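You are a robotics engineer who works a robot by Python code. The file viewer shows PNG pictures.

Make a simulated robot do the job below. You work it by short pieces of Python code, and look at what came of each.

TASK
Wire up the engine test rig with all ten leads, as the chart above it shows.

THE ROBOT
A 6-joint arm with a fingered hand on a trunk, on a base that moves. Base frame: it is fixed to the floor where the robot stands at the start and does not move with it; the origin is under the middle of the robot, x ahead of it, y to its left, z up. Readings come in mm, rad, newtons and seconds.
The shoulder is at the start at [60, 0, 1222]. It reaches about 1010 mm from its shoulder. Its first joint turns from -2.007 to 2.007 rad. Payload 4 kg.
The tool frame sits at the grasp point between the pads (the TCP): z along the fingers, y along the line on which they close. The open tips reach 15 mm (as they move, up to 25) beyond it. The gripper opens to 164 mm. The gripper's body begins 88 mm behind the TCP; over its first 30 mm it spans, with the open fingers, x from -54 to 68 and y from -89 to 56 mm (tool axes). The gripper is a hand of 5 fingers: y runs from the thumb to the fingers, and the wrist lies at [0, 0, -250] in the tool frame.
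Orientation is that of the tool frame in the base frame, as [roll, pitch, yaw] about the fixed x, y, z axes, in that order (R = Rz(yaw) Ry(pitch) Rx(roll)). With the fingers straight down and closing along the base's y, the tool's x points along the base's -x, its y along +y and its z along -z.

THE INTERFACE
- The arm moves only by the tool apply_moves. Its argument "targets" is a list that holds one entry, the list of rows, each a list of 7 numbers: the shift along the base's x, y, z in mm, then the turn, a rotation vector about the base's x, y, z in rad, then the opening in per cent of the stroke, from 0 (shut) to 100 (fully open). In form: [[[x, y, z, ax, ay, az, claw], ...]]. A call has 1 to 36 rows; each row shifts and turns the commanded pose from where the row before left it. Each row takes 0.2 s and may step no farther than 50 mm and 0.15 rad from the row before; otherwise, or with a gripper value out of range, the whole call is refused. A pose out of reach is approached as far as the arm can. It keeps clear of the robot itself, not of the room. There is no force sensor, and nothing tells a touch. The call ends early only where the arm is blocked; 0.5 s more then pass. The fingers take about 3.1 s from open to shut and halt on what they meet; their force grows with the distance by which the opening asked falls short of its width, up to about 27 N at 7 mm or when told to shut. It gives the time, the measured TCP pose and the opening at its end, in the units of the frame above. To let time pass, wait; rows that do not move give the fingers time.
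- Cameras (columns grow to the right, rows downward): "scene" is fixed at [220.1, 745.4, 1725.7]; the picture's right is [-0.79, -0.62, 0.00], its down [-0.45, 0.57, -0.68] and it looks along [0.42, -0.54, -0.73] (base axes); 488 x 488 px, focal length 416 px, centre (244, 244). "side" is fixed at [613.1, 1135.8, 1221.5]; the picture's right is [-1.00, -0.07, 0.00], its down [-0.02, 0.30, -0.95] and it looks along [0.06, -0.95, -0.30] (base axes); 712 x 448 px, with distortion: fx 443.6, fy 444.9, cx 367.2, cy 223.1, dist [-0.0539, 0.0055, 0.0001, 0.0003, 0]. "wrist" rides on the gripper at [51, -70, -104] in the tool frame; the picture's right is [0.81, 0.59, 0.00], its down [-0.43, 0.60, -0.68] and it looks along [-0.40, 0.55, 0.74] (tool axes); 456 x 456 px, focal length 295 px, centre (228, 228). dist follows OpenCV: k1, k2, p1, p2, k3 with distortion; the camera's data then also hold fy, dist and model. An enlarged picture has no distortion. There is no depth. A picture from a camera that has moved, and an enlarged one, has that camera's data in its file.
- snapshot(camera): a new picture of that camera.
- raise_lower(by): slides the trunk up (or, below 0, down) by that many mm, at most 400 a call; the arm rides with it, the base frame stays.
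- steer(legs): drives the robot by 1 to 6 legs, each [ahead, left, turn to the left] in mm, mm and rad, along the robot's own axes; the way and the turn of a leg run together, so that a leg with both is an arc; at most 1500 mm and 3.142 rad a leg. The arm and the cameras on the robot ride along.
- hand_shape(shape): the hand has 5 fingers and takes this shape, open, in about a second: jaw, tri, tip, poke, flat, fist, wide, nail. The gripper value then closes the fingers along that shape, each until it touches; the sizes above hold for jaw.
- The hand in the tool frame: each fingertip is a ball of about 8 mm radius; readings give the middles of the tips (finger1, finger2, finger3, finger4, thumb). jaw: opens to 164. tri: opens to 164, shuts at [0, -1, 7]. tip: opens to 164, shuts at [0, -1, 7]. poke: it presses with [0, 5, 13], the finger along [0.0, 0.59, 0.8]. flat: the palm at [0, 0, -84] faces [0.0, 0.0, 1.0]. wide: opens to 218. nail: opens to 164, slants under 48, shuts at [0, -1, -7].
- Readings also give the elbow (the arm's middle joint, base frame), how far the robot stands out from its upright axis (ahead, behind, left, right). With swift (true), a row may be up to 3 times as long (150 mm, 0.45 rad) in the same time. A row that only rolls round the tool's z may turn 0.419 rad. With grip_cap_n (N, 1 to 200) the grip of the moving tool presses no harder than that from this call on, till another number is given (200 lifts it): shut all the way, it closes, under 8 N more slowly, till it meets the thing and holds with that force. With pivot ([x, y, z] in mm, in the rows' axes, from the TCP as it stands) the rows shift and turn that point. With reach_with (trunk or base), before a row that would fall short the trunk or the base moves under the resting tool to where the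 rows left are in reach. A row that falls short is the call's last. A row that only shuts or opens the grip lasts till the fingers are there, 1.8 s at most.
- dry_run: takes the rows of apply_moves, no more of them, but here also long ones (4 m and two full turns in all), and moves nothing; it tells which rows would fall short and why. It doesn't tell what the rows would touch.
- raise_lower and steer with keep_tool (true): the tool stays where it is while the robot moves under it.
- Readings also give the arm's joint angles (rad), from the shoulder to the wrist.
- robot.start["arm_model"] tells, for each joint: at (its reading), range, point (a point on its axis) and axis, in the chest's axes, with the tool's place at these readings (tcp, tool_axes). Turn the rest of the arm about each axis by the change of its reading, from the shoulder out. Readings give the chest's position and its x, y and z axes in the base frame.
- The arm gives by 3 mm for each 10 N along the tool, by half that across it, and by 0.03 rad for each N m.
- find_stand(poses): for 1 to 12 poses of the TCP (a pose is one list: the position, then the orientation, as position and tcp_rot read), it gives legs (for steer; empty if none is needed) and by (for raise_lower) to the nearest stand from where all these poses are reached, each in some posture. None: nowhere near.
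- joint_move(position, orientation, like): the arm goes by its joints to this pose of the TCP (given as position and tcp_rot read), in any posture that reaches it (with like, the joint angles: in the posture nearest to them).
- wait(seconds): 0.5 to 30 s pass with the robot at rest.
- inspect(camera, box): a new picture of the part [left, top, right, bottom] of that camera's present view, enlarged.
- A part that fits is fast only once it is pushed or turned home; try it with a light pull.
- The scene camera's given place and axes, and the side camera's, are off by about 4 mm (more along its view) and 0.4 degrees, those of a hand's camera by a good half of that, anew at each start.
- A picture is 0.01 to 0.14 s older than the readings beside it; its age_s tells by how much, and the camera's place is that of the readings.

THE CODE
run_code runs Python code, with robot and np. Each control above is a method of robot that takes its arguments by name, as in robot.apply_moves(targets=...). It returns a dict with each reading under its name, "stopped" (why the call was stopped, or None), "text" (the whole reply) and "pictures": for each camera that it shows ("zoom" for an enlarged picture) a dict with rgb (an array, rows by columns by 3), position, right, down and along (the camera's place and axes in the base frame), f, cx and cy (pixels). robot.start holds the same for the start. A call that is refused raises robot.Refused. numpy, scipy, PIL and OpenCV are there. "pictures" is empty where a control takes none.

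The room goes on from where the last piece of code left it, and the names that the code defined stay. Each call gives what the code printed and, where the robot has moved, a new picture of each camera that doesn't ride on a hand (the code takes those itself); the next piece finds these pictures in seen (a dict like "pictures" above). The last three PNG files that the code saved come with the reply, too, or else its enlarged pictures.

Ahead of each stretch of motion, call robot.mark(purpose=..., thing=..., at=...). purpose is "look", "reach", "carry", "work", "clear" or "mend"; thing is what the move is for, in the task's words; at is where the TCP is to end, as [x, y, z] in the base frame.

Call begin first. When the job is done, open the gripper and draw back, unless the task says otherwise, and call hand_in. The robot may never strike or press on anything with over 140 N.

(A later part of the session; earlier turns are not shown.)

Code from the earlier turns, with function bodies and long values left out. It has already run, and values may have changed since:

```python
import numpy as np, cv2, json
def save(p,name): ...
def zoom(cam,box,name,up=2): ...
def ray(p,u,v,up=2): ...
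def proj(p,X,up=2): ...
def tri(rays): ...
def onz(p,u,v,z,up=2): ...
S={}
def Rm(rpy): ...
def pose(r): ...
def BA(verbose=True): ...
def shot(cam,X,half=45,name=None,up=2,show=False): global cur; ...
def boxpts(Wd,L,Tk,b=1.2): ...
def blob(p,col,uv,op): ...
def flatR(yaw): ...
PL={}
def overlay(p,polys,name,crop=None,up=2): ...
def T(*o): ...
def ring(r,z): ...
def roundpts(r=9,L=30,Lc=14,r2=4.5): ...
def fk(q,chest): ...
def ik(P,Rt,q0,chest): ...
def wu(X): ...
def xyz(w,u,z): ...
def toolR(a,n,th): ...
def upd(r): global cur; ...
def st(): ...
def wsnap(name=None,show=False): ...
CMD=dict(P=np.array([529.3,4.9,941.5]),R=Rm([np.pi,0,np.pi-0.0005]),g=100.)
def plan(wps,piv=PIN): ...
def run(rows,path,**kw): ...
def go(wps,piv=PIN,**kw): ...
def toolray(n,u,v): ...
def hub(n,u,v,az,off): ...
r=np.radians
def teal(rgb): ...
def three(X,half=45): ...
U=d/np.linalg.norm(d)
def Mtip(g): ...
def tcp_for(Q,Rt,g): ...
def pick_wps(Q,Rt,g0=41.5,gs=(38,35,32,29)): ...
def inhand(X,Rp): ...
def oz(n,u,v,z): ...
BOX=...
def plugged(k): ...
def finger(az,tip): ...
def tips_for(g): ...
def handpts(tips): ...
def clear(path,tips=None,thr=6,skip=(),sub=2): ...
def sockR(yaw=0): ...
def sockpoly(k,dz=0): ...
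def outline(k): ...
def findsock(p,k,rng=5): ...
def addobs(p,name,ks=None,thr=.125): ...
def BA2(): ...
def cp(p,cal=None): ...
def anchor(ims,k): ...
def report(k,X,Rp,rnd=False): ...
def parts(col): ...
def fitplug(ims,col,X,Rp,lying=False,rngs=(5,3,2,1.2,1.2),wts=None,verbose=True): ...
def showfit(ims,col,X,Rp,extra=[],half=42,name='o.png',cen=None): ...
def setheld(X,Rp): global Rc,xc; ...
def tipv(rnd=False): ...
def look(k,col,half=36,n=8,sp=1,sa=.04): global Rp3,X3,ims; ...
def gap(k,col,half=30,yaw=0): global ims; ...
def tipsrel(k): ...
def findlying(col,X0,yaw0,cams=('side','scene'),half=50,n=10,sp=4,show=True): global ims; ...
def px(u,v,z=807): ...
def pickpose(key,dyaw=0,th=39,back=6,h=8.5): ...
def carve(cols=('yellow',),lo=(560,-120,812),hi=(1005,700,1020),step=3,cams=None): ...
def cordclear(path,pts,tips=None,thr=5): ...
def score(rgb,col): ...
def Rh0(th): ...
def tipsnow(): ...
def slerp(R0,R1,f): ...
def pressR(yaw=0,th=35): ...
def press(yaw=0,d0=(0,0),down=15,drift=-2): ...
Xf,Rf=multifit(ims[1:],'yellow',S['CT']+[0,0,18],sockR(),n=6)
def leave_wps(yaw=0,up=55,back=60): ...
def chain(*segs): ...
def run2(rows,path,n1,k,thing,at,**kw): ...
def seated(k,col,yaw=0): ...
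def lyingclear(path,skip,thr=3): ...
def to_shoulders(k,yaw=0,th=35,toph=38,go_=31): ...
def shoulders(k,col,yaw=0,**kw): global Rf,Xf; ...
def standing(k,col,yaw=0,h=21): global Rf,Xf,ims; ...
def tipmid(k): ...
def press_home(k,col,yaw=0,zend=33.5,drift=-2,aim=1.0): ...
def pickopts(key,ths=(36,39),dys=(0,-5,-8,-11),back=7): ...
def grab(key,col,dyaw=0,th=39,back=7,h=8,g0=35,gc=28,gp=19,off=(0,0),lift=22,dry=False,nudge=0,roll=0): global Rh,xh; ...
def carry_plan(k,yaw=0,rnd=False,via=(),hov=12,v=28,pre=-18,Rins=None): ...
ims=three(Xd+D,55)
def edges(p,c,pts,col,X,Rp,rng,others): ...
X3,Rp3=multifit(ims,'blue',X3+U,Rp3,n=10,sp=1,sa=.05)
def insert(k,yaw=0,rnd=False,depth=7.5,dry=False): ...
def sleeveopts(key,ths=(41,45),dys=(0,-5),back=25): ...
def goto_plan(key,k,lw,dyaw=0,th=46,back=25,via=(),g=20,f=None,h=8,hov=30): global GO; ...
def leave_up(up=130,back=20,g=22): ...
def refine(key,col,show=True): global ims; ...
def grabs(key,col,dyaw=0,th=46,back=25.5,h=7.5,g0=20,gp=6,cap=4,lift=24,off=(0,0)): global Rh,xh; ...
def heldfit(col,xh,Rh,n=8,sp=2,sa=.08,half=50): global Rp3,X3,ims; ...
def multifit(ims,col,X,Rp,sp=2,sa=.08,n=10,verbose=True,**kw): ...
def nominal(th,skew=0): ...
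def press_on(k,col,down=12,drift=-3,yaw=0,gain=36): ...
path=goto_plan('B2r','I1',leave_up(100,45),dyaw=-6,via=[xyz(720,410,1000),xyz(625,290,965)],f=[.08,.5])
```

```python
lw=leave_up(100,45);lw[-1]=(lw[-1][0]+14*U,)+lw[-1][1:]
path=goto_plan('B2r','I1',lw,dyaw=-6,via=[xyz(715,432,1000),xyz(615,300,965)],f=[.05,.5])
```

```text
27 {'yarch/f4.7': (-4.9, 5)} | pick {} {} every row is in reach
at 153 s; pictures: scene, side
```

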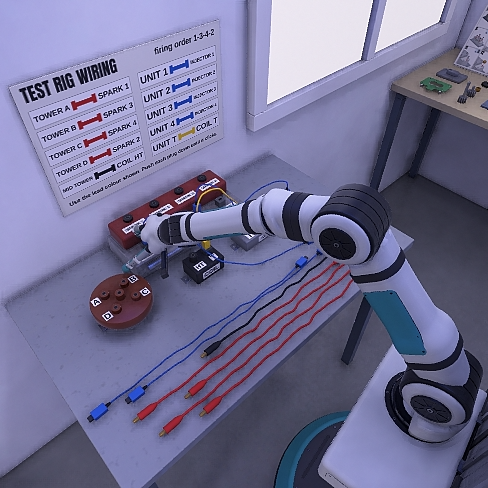

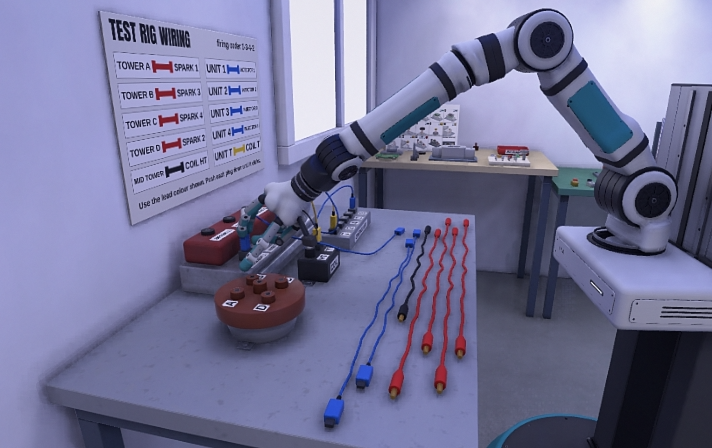

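```python
run2(*GO);refine('B2r','blue');seated('I1','blue');
```

```text
t 155.5 err [-3.5  1.1  1.8] [0.1, -0.08, -0.21] w 36.5
t 159.8 err [-3.6 -1.1  2.7] [0.07, -0.16, -0.19] w 33.2
inliers 98 fit n [97] mad 0.1 X(wu) [602.6  20.6 806.1] axis [-0.214, -0.977, -0.02]
  moved [-0.4 -2.8  0.1] -111.4 roll -4.1
inliers 121 fit n [82, 78] mad 0.11 X(wu) [868.5 428.6 898.2] axis [-0.007, 0.011, -1.0]
I1 tip-socket (w,u,z) [ -0.    0.1 -10.7] lean w,u deg [-0.4  0.6] yaw 2.3
at 160 s; pictures: scene, side, o.png
```

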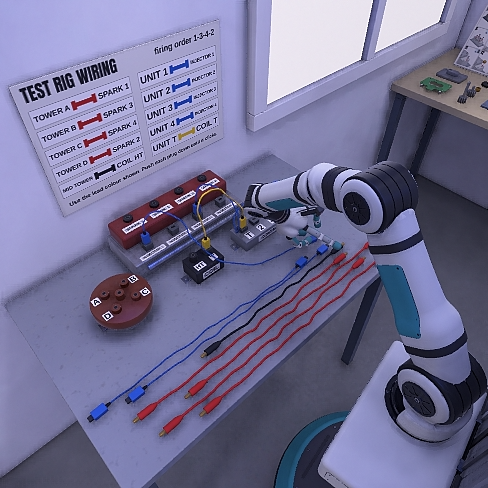

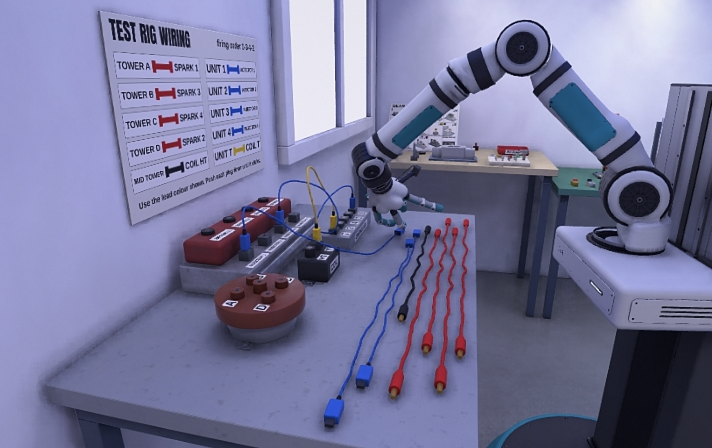

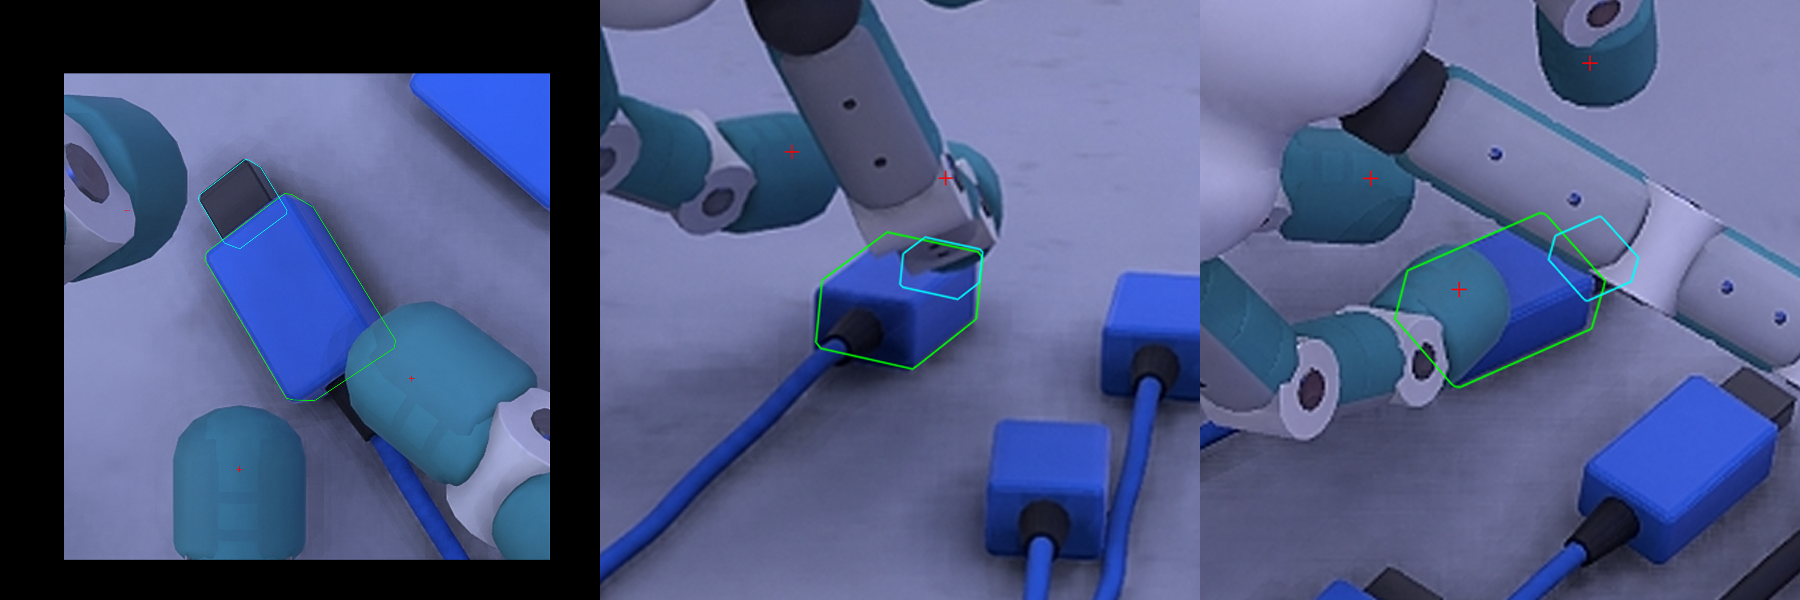

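```python
grabs('B2r','blue',dyaw=-6)
```

```text
clear {} {}
t 162.1 err [-2.3 -0.   0.1] [-0.06, -0.03, -0.29] w 17.3
t 163.5 err [-2.7  0.8  2.2] [0.15, -0.01, -0.34] w 16.4
[[96.7, -32.5, 1.0], [10.0, 10.3, 6.5], [-10.5, 10.5, 5.9], [-97.3, -32.2, -0.4], [0.3, -12.2, 4.7]]
inliers 118 fit n [74, 13, 38] mad 0.07 X(wu) [601.8  22.1 829.7] axis [-0.255, -0.965, -0.058]
wrist shift [1.  0.5 0.2]
in hand [-1.6 -5.  27.8] theta 42.8 skew -3.9 width axis [1.0, -0.03, 0.06] tips in plug [[9.8, -3.4, -26.8], [-10.7, -3.3, -25.9], [0.7, -21.0, -12.2]]
at 165 s; pictures: scene, side, o.png
```

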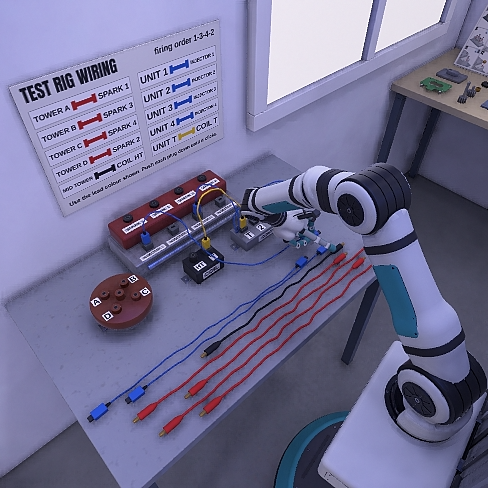

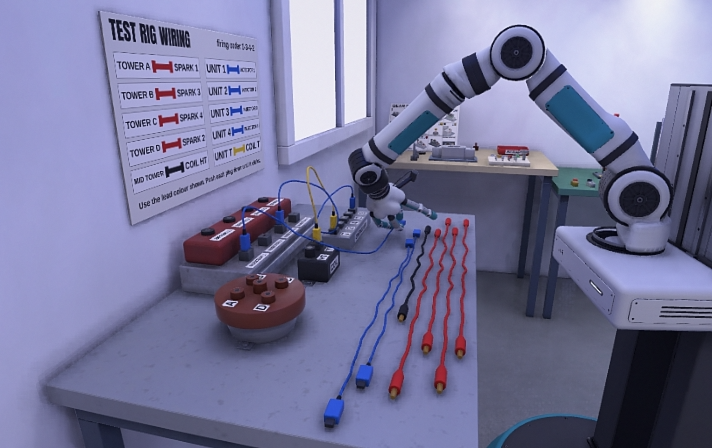

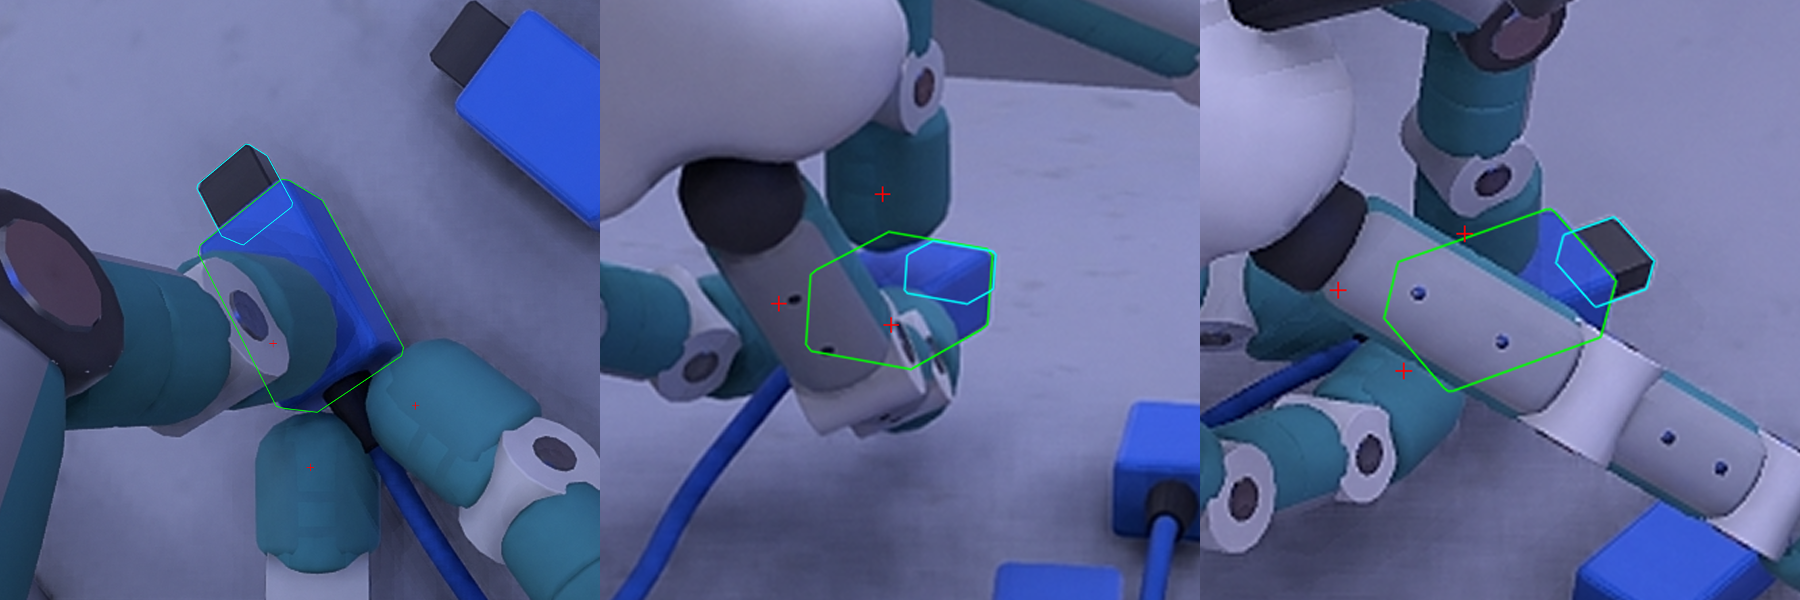

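```python
nominal(43.5,-3)
Rins=sockR()@Rc.T;R0=CMD['R']
rows,path=carry_plan('U1',via=[(xyz(605,0,885),slerp(R0,Rins,.15),None,20),(xyz(665,10,915),slerp(R0,Rins,.65),None,20)],pre=-22,Rins=Rins)
for P,R,g in path: print(wu(P).round(0),end=' ')
```

```text
19 rows; path {} | at catch {}
every row is in reach
[615.  44. 866.] [620.  43. 889.] [624.  42. 911.] [632.  40. 918.] [639.  39. 926.] [646.  36. 933.] [652.  34. 940.] [658.  32. 947.] [664.  29. 954.] [668.  27. 960.] [673.  25. 965.] [683.  24. 962.] [692.  24. 958.] [701.  23. 954.] [710.  23. 949.] [719.  24. 943.] [726.  24. 934.] [733.  24. 925.] [741.  24. 917.]
at 168 s; pictures: scene, side
```

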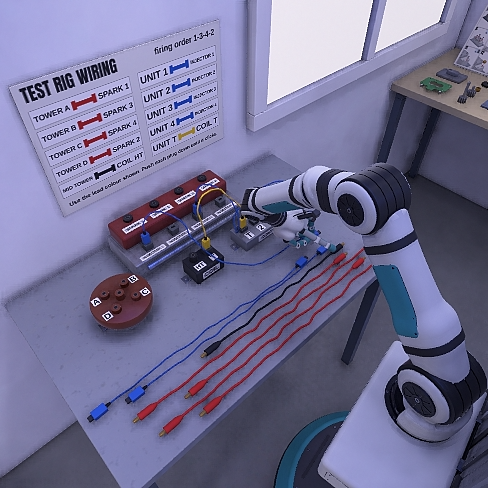

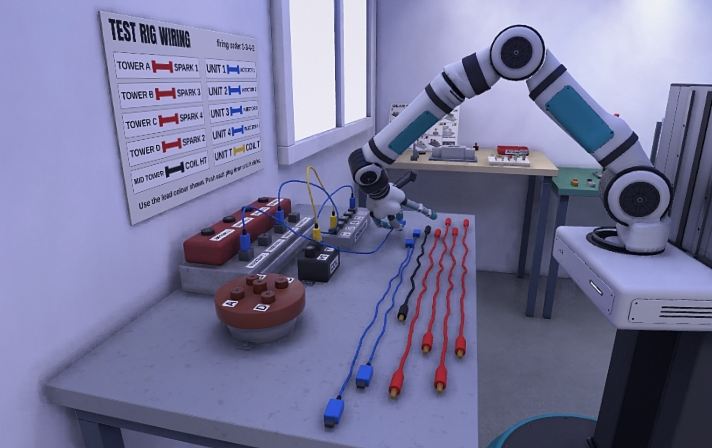

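```python
run(rows,path);look('U1','blue',n=10,sp=2,sa=.1)
```

```text
t 174.5 err [-2.8 -0.1  0.3] [0.24, 0.15, -0.31] w 16.2
wrist [-0.4 -2.5] 0.2; side [-0.7  0. ] 0.09; scene no socket; 
inliers 99 fit n [70, 32, 0] mad 0.05 X(wu) [756.1  18.4 890.1] axis [-0.097, -0.056, -0.994]
in hand [-6.2 -4.8 32. ] theta 48.8 skew -6.1 width axis [0.99, -0.1, 0.04] tips in plug [[12.9, -9.3, -29.3], [-6.1, -9.3, -28.9], [6.1, -25.2, -13.1]]
tip-socket (w,u,z) [-0.3 -9.4  9.5] lean w,u deg [-5.6 -3.2] yaw 1.9
at 176 s; pictures: scene, side, o.png
```

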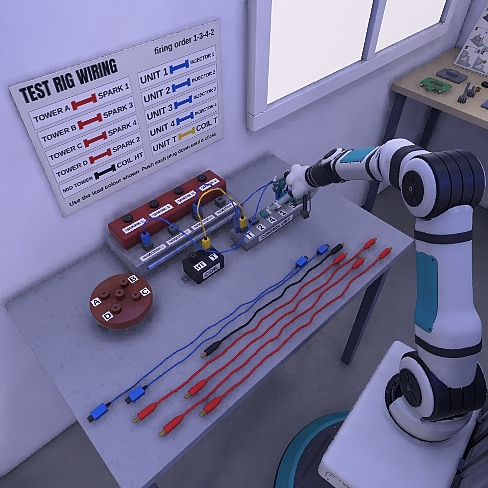

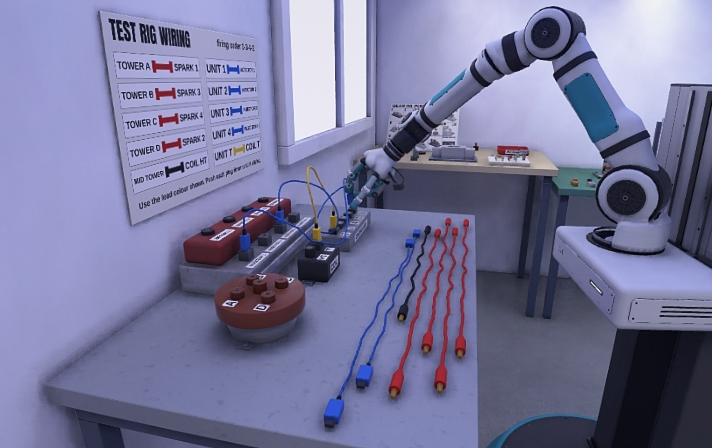

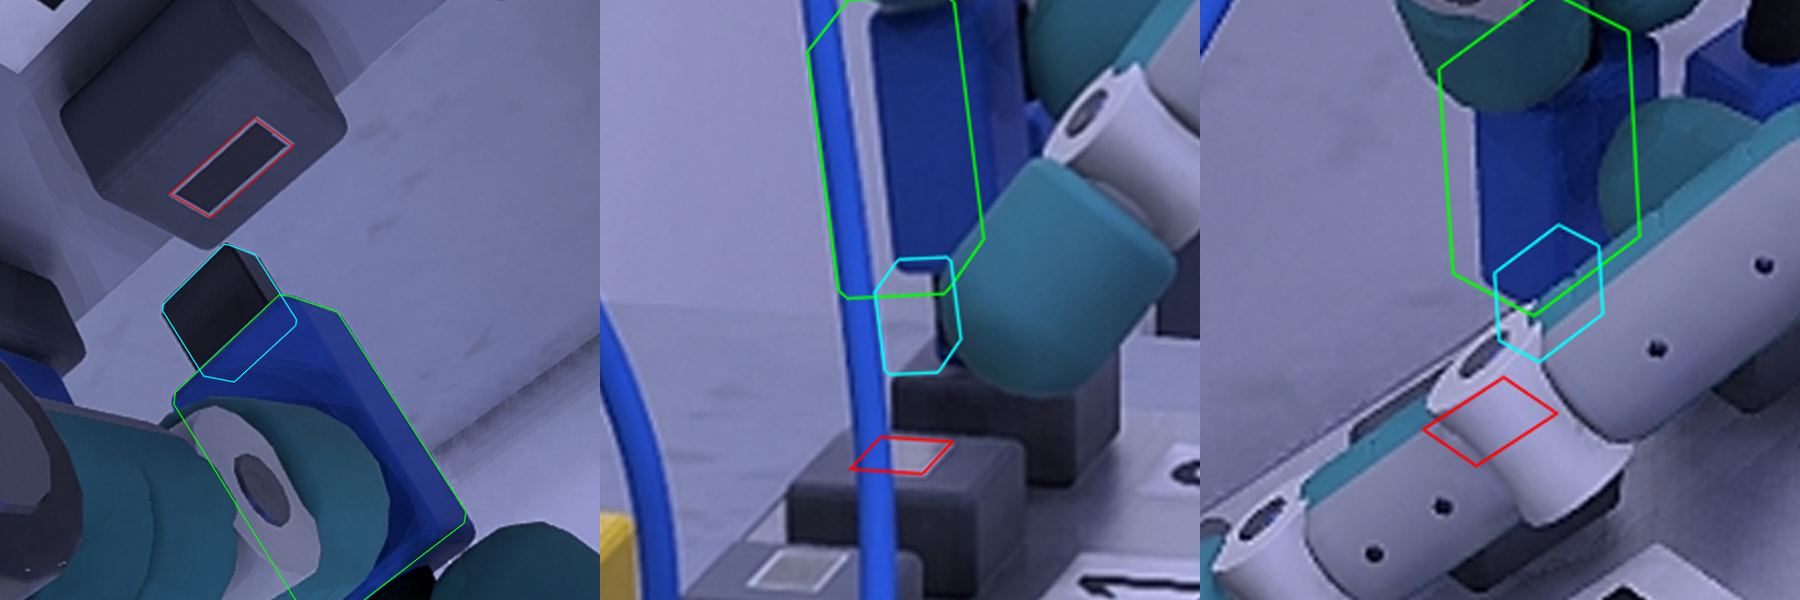

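```python
def refit(k,col,X,Rp,half=36,ds=np.arange(-6,6.1,1.5)):
    "starts along the wrist camera's ray, narrow search"
    global X3,Rp3
    c=cp(ims[0]);d=X-c['position'];d/=np.linalg.norm(d);best=None;cs=[cp(p) for p in ims]
    for s in ds:
        X1,R1=fitplug(ims,col,X+s*d,Rp,rngs=(2,1.2,1.2,1.2),verbose=False)
        sc=[sum(len(edges(p,c,pts,cc,X1,R1,.5,oth)) for pts,cc,oth in parts(col)) for p,c in zip(ims,cs)];print(s,sc,wu(X1),end=' | ')
        if best is None or sum(sc)>best[0]: best=(sum(sc),X1,R1)
    X3,Rp3=best[1:];print()
    showfit(ims,col,X3,Rp3,[sockpoly(k)],half=half,cen=(X3+S[k])/2);inhand(X3,Rp3);report(k,X3,Rp3,col in('red','black'))
refit('U1','blue',X3,Rp3,ds=np.arange(-14,-5,1.5))
```

```text
-14.0 [73, 40, 27] [747.8  21.5 895.1] | -12.5 [73, 40, 27] [747.8  21.5 895.1] | -11.0 [73, 40, 27] [747.8  21.5 895.1] | -9.5 [73, 40, 27] [747.8  21.5 895.1] | -8.0 [72, 40, 27] [747.8  21.5 895.1] | -6.5 [72, 40, 27] [747.8  21.5 895.1] | 
in hand [-3.  -7.6 22.8] theta 46.7 skew -6.3 width axis [0.99, -0.07, 0.09] tips in plug [[9.7, -0.2, -25.1], [-9.2, 0.7, -24.6], [2.1, -16.4, -9.4]]
tip-socket (w,u,z) [-7.7 -6.5 14.4] lean w,u deg [-3.5 -3.5] yaw -1.1
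at 176 s; pictures: o.png
```

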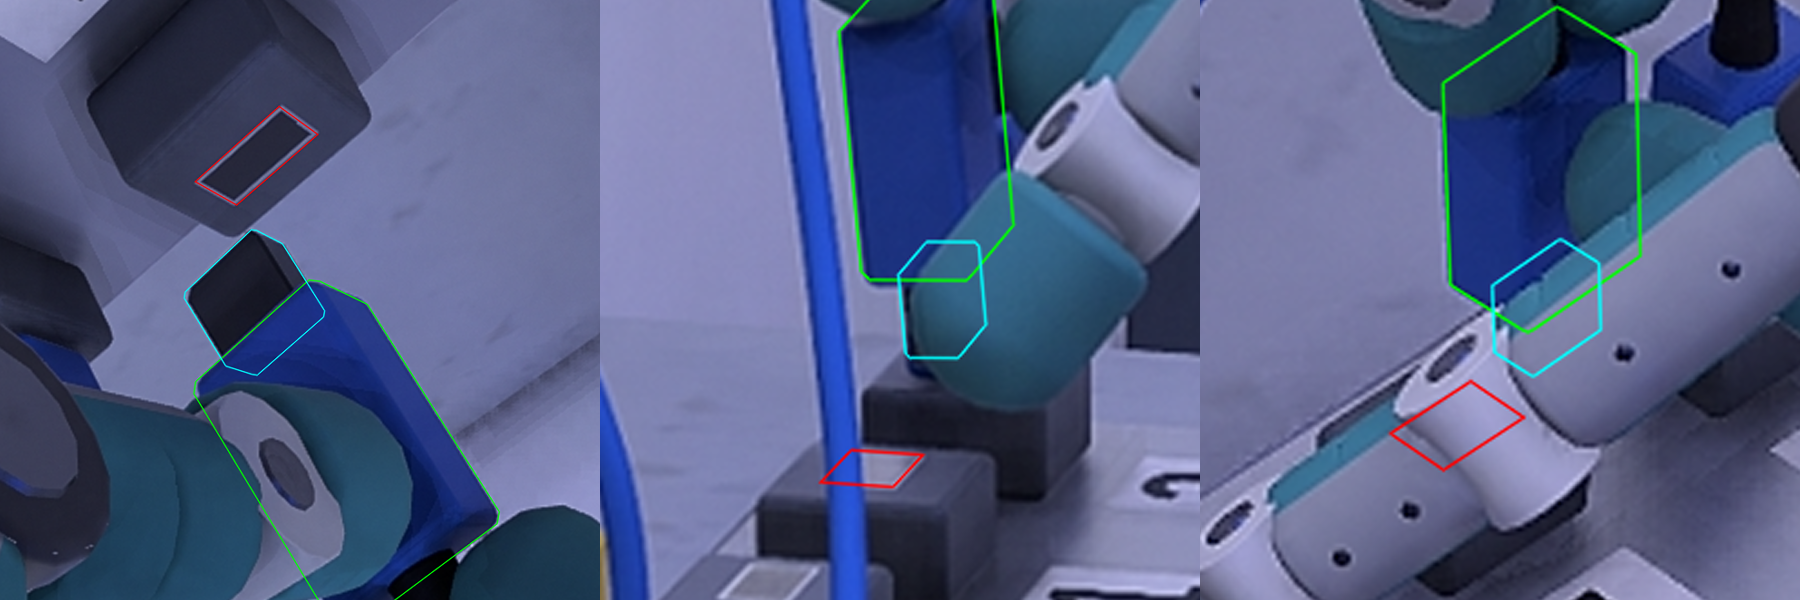

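```python
ims[1]['shift']=ims[1]['shift']*.4
refit('U1','blue',X3,Rp3,ds=[0])
insert('U1');standing('U1','blue')
```

```text
0 [75, 41, 28] [748.2  21.3 894.9] | 
in hand [-3.2 -7.4 23.2] theta 47.0 skew -6.3 width axis [0.99, -0.07, 0.09] tips in plug [[9.9, -0.8, -25.2], [-9.1, 0.2, -24.7], [2.1, -16.8, -9.5]]
tip-socket (w,u,z) [-7.4 -6.6 14.2] lean w,u deg [-3.8 -3.4] yaw -1.3
clear {}
t 179.4 err [-0.9 -0.2  3.1] [0.28, 0.07, -0.14] w 16.6
wrist [-0.3 -2.4] 0.13; side no socket; scene [-0.9 -0.7] 0.1; 
inliers 122 fit n [64, 39, 48] mad 0.09 X(wu) [755.9  27.1 880.6] axis [-0.101, -0.009, -0.995]
tip-socket (w,u,z) [-0.6  0.4 -0.1] lean w,u deg [-5.8 -0.5] yaw -5.8
at 181 s; pictures: scene, side, o.png
```

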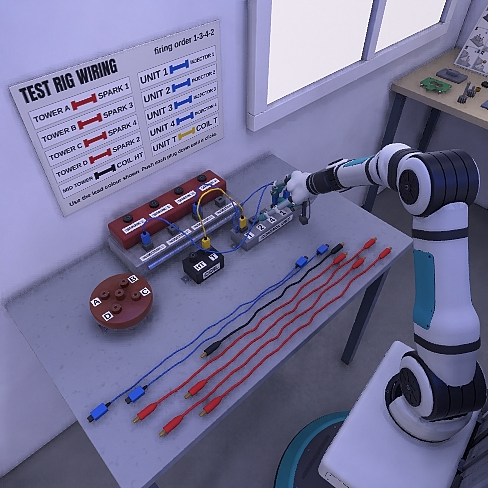

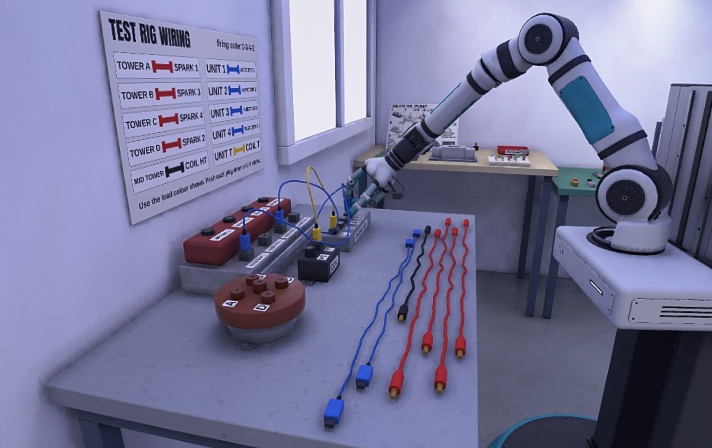

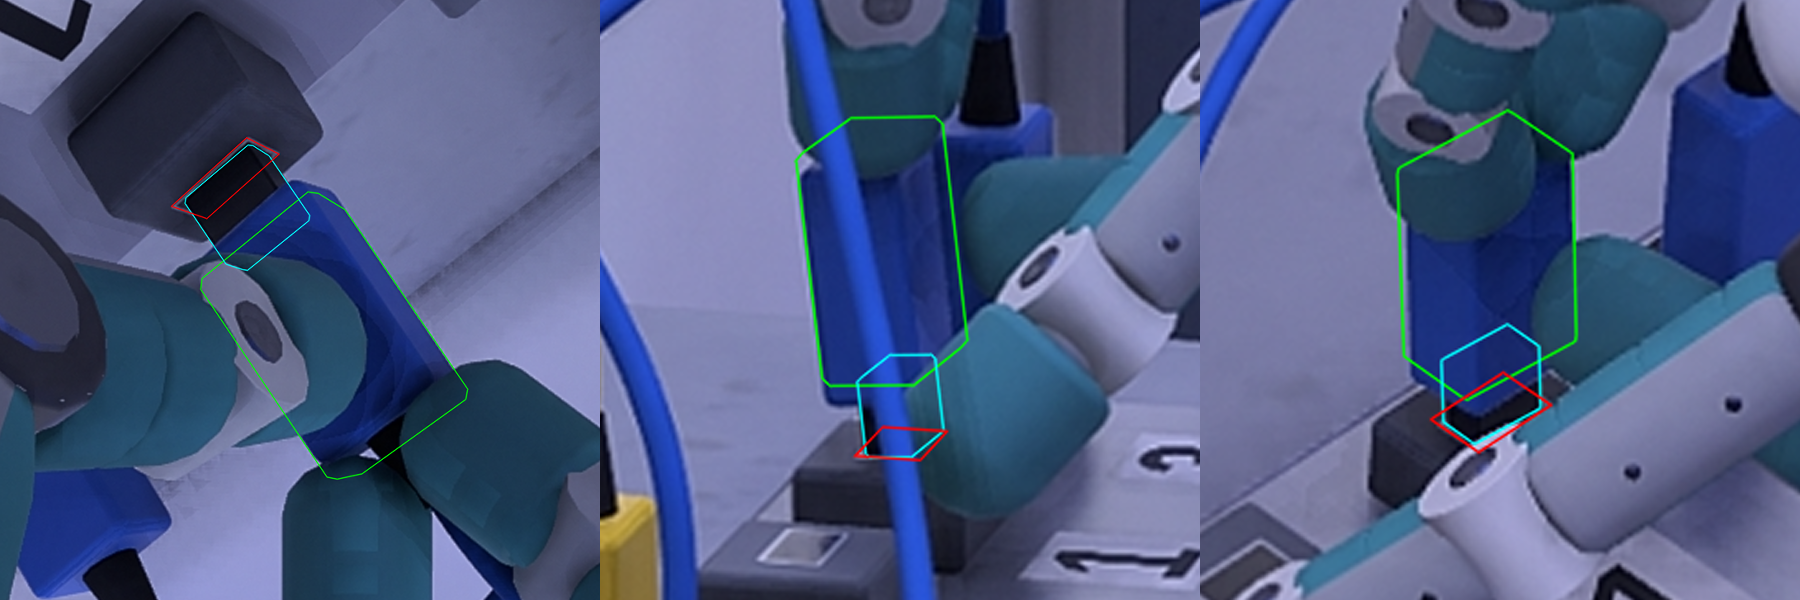

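```python
Xf,Rf=fitplug(ims,'blue',Xf-[0,0,3],Rf,rngs=(2,1.2,1.2));report('U1',Xf,Rf);showfit(ims,'blue',Xf,Rf,[sockpoly('U1')],half=40,cen=S['U1']+[0,0,20],name='a.png')
press_on('U1','blue',down=13.5)
```

```text
fit n [61, 45, 45] mad 0.08 X(wu) [755.9  26.8 878. ] axis [-0.103, -0.007, -0.995]
tip-socket (w,u,z) [-0.7  0.3 -2.7] lean w,u deg [-5.9 -0.4] yaw -4.1
t 185.0 err [-2.1 -0.4  6.9] [0.11, -0.31, -0.01] w 17.2
tips rel [[-41.5, 98.1, 20.3], [-3.5, 9.6, 40.5], [-1.3, -9.6, 40.5], [-35.4, -96.3, -0.3], [-22.7, 1.3, 22.3]]
wrist [-0.8 -3.3] 0.12; side no socket; scene no socket; 
inliers 95 fit n [43, 47, 40] mad 0.1 X(wu) [756.5  23.3 869. ] axis [-0.012, -0.001, -1.0]
tip-socket (w,u,z) [  2.3  -3.1 -11.8] lean w,u deg [-0.7 -0.1] yaw 11.5
at 187 s; pictures: scene, side, a.png, o.png
```

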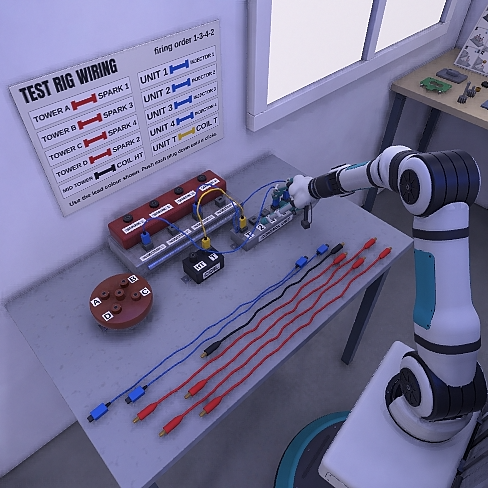

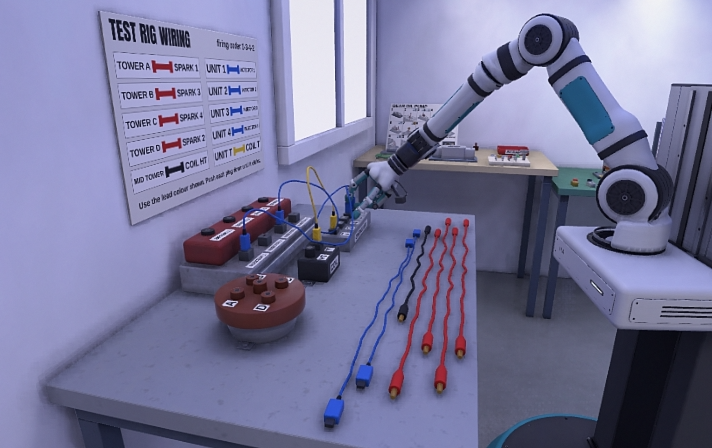

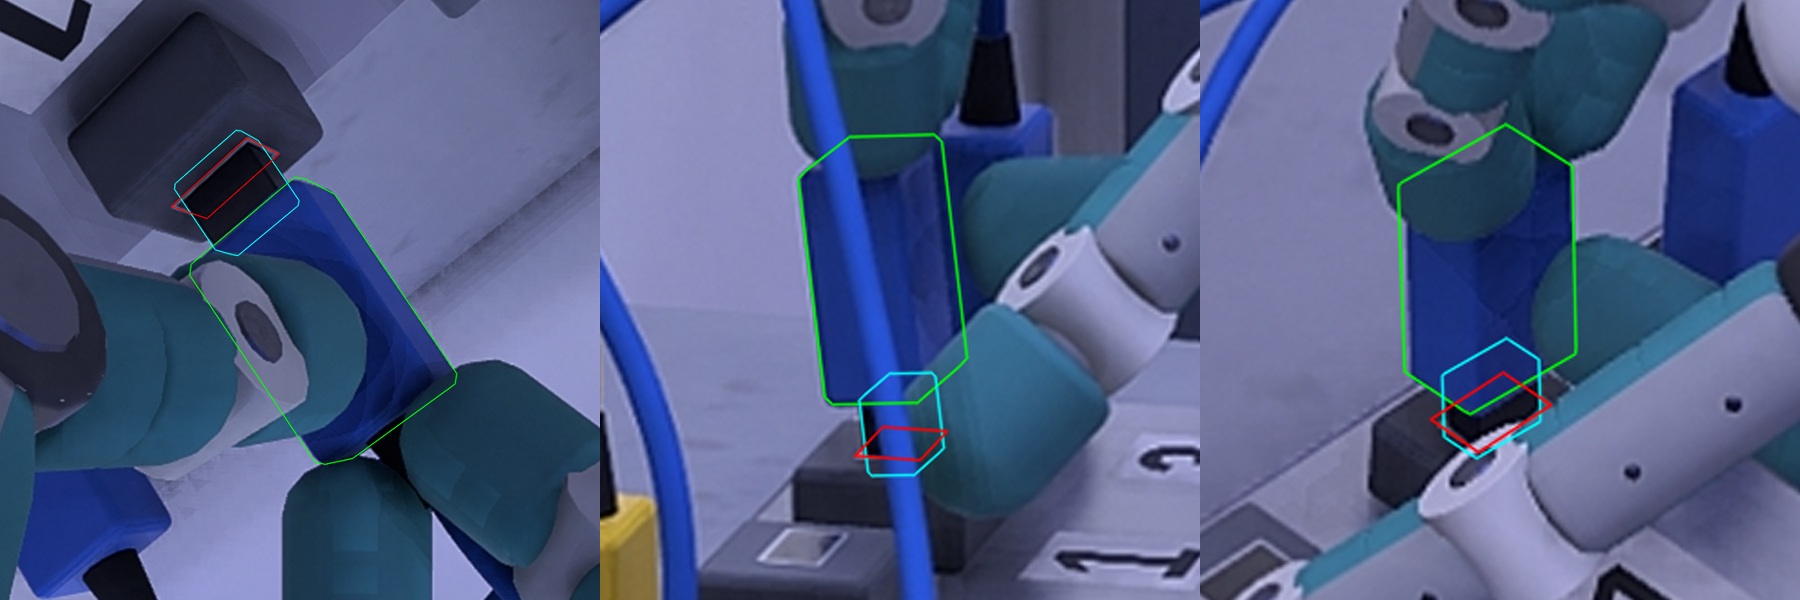

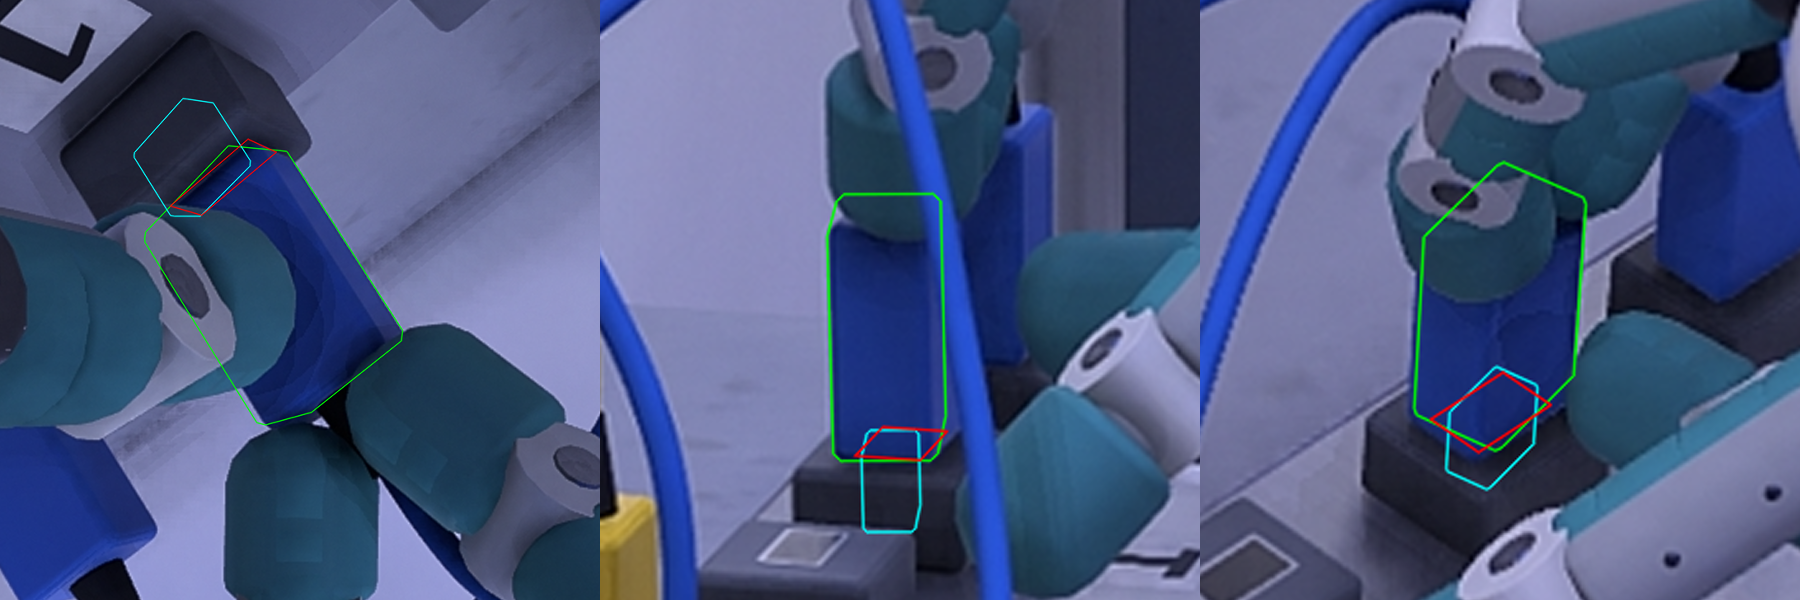

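```python
def depth(k,col,yaw=0,show=True):
    im=[shot(c,S[k]+[0,0,16],45) for c in('side','scene','wrist')]
    X,Rp=fitplug(im[:2],col,S[k]+[0,0,16.5],sockR(yaw),rngs=(2,1.5,1.2,1.2));print(k,end=' ');report(k,X,Rp,col in('red','black'))
    if show: showfit(im,col,X,Rp,[sockpoly(k)],half=22,cen=S[k]+[0,0,6])
    return X,Rp
depth('U1','blue');
```

```text
fit n [46, 44] mad 0.06 X(wu) [754.7  26.  870. ] axis [-0.003, -0.013, -1.0]
U1 tip-socket (w,u,z) [  0.8  -0.8 -10.8] lean w,u deg [-0.2 -0.7] yaw 5.0
at 190 s; pictures: o.png
```

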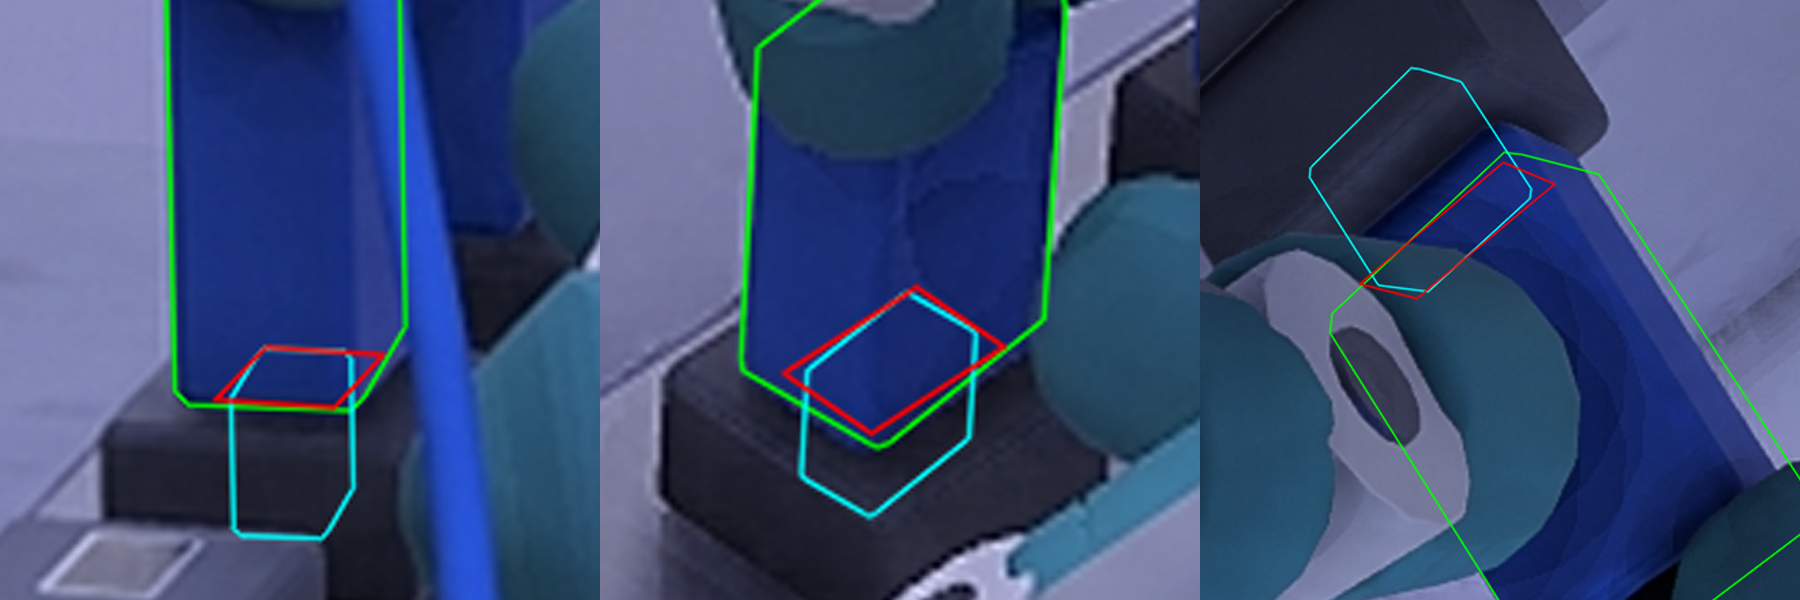

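```python
plugged('U1')
zoom('side',[225,150,405,263],'z1',up=2);zoom('scene',[170,160,300,290],'z2',up=2);wsnap('z3',True);
```

```text
at 194 s; pictures: z1.png, z2.png, z3.png
```

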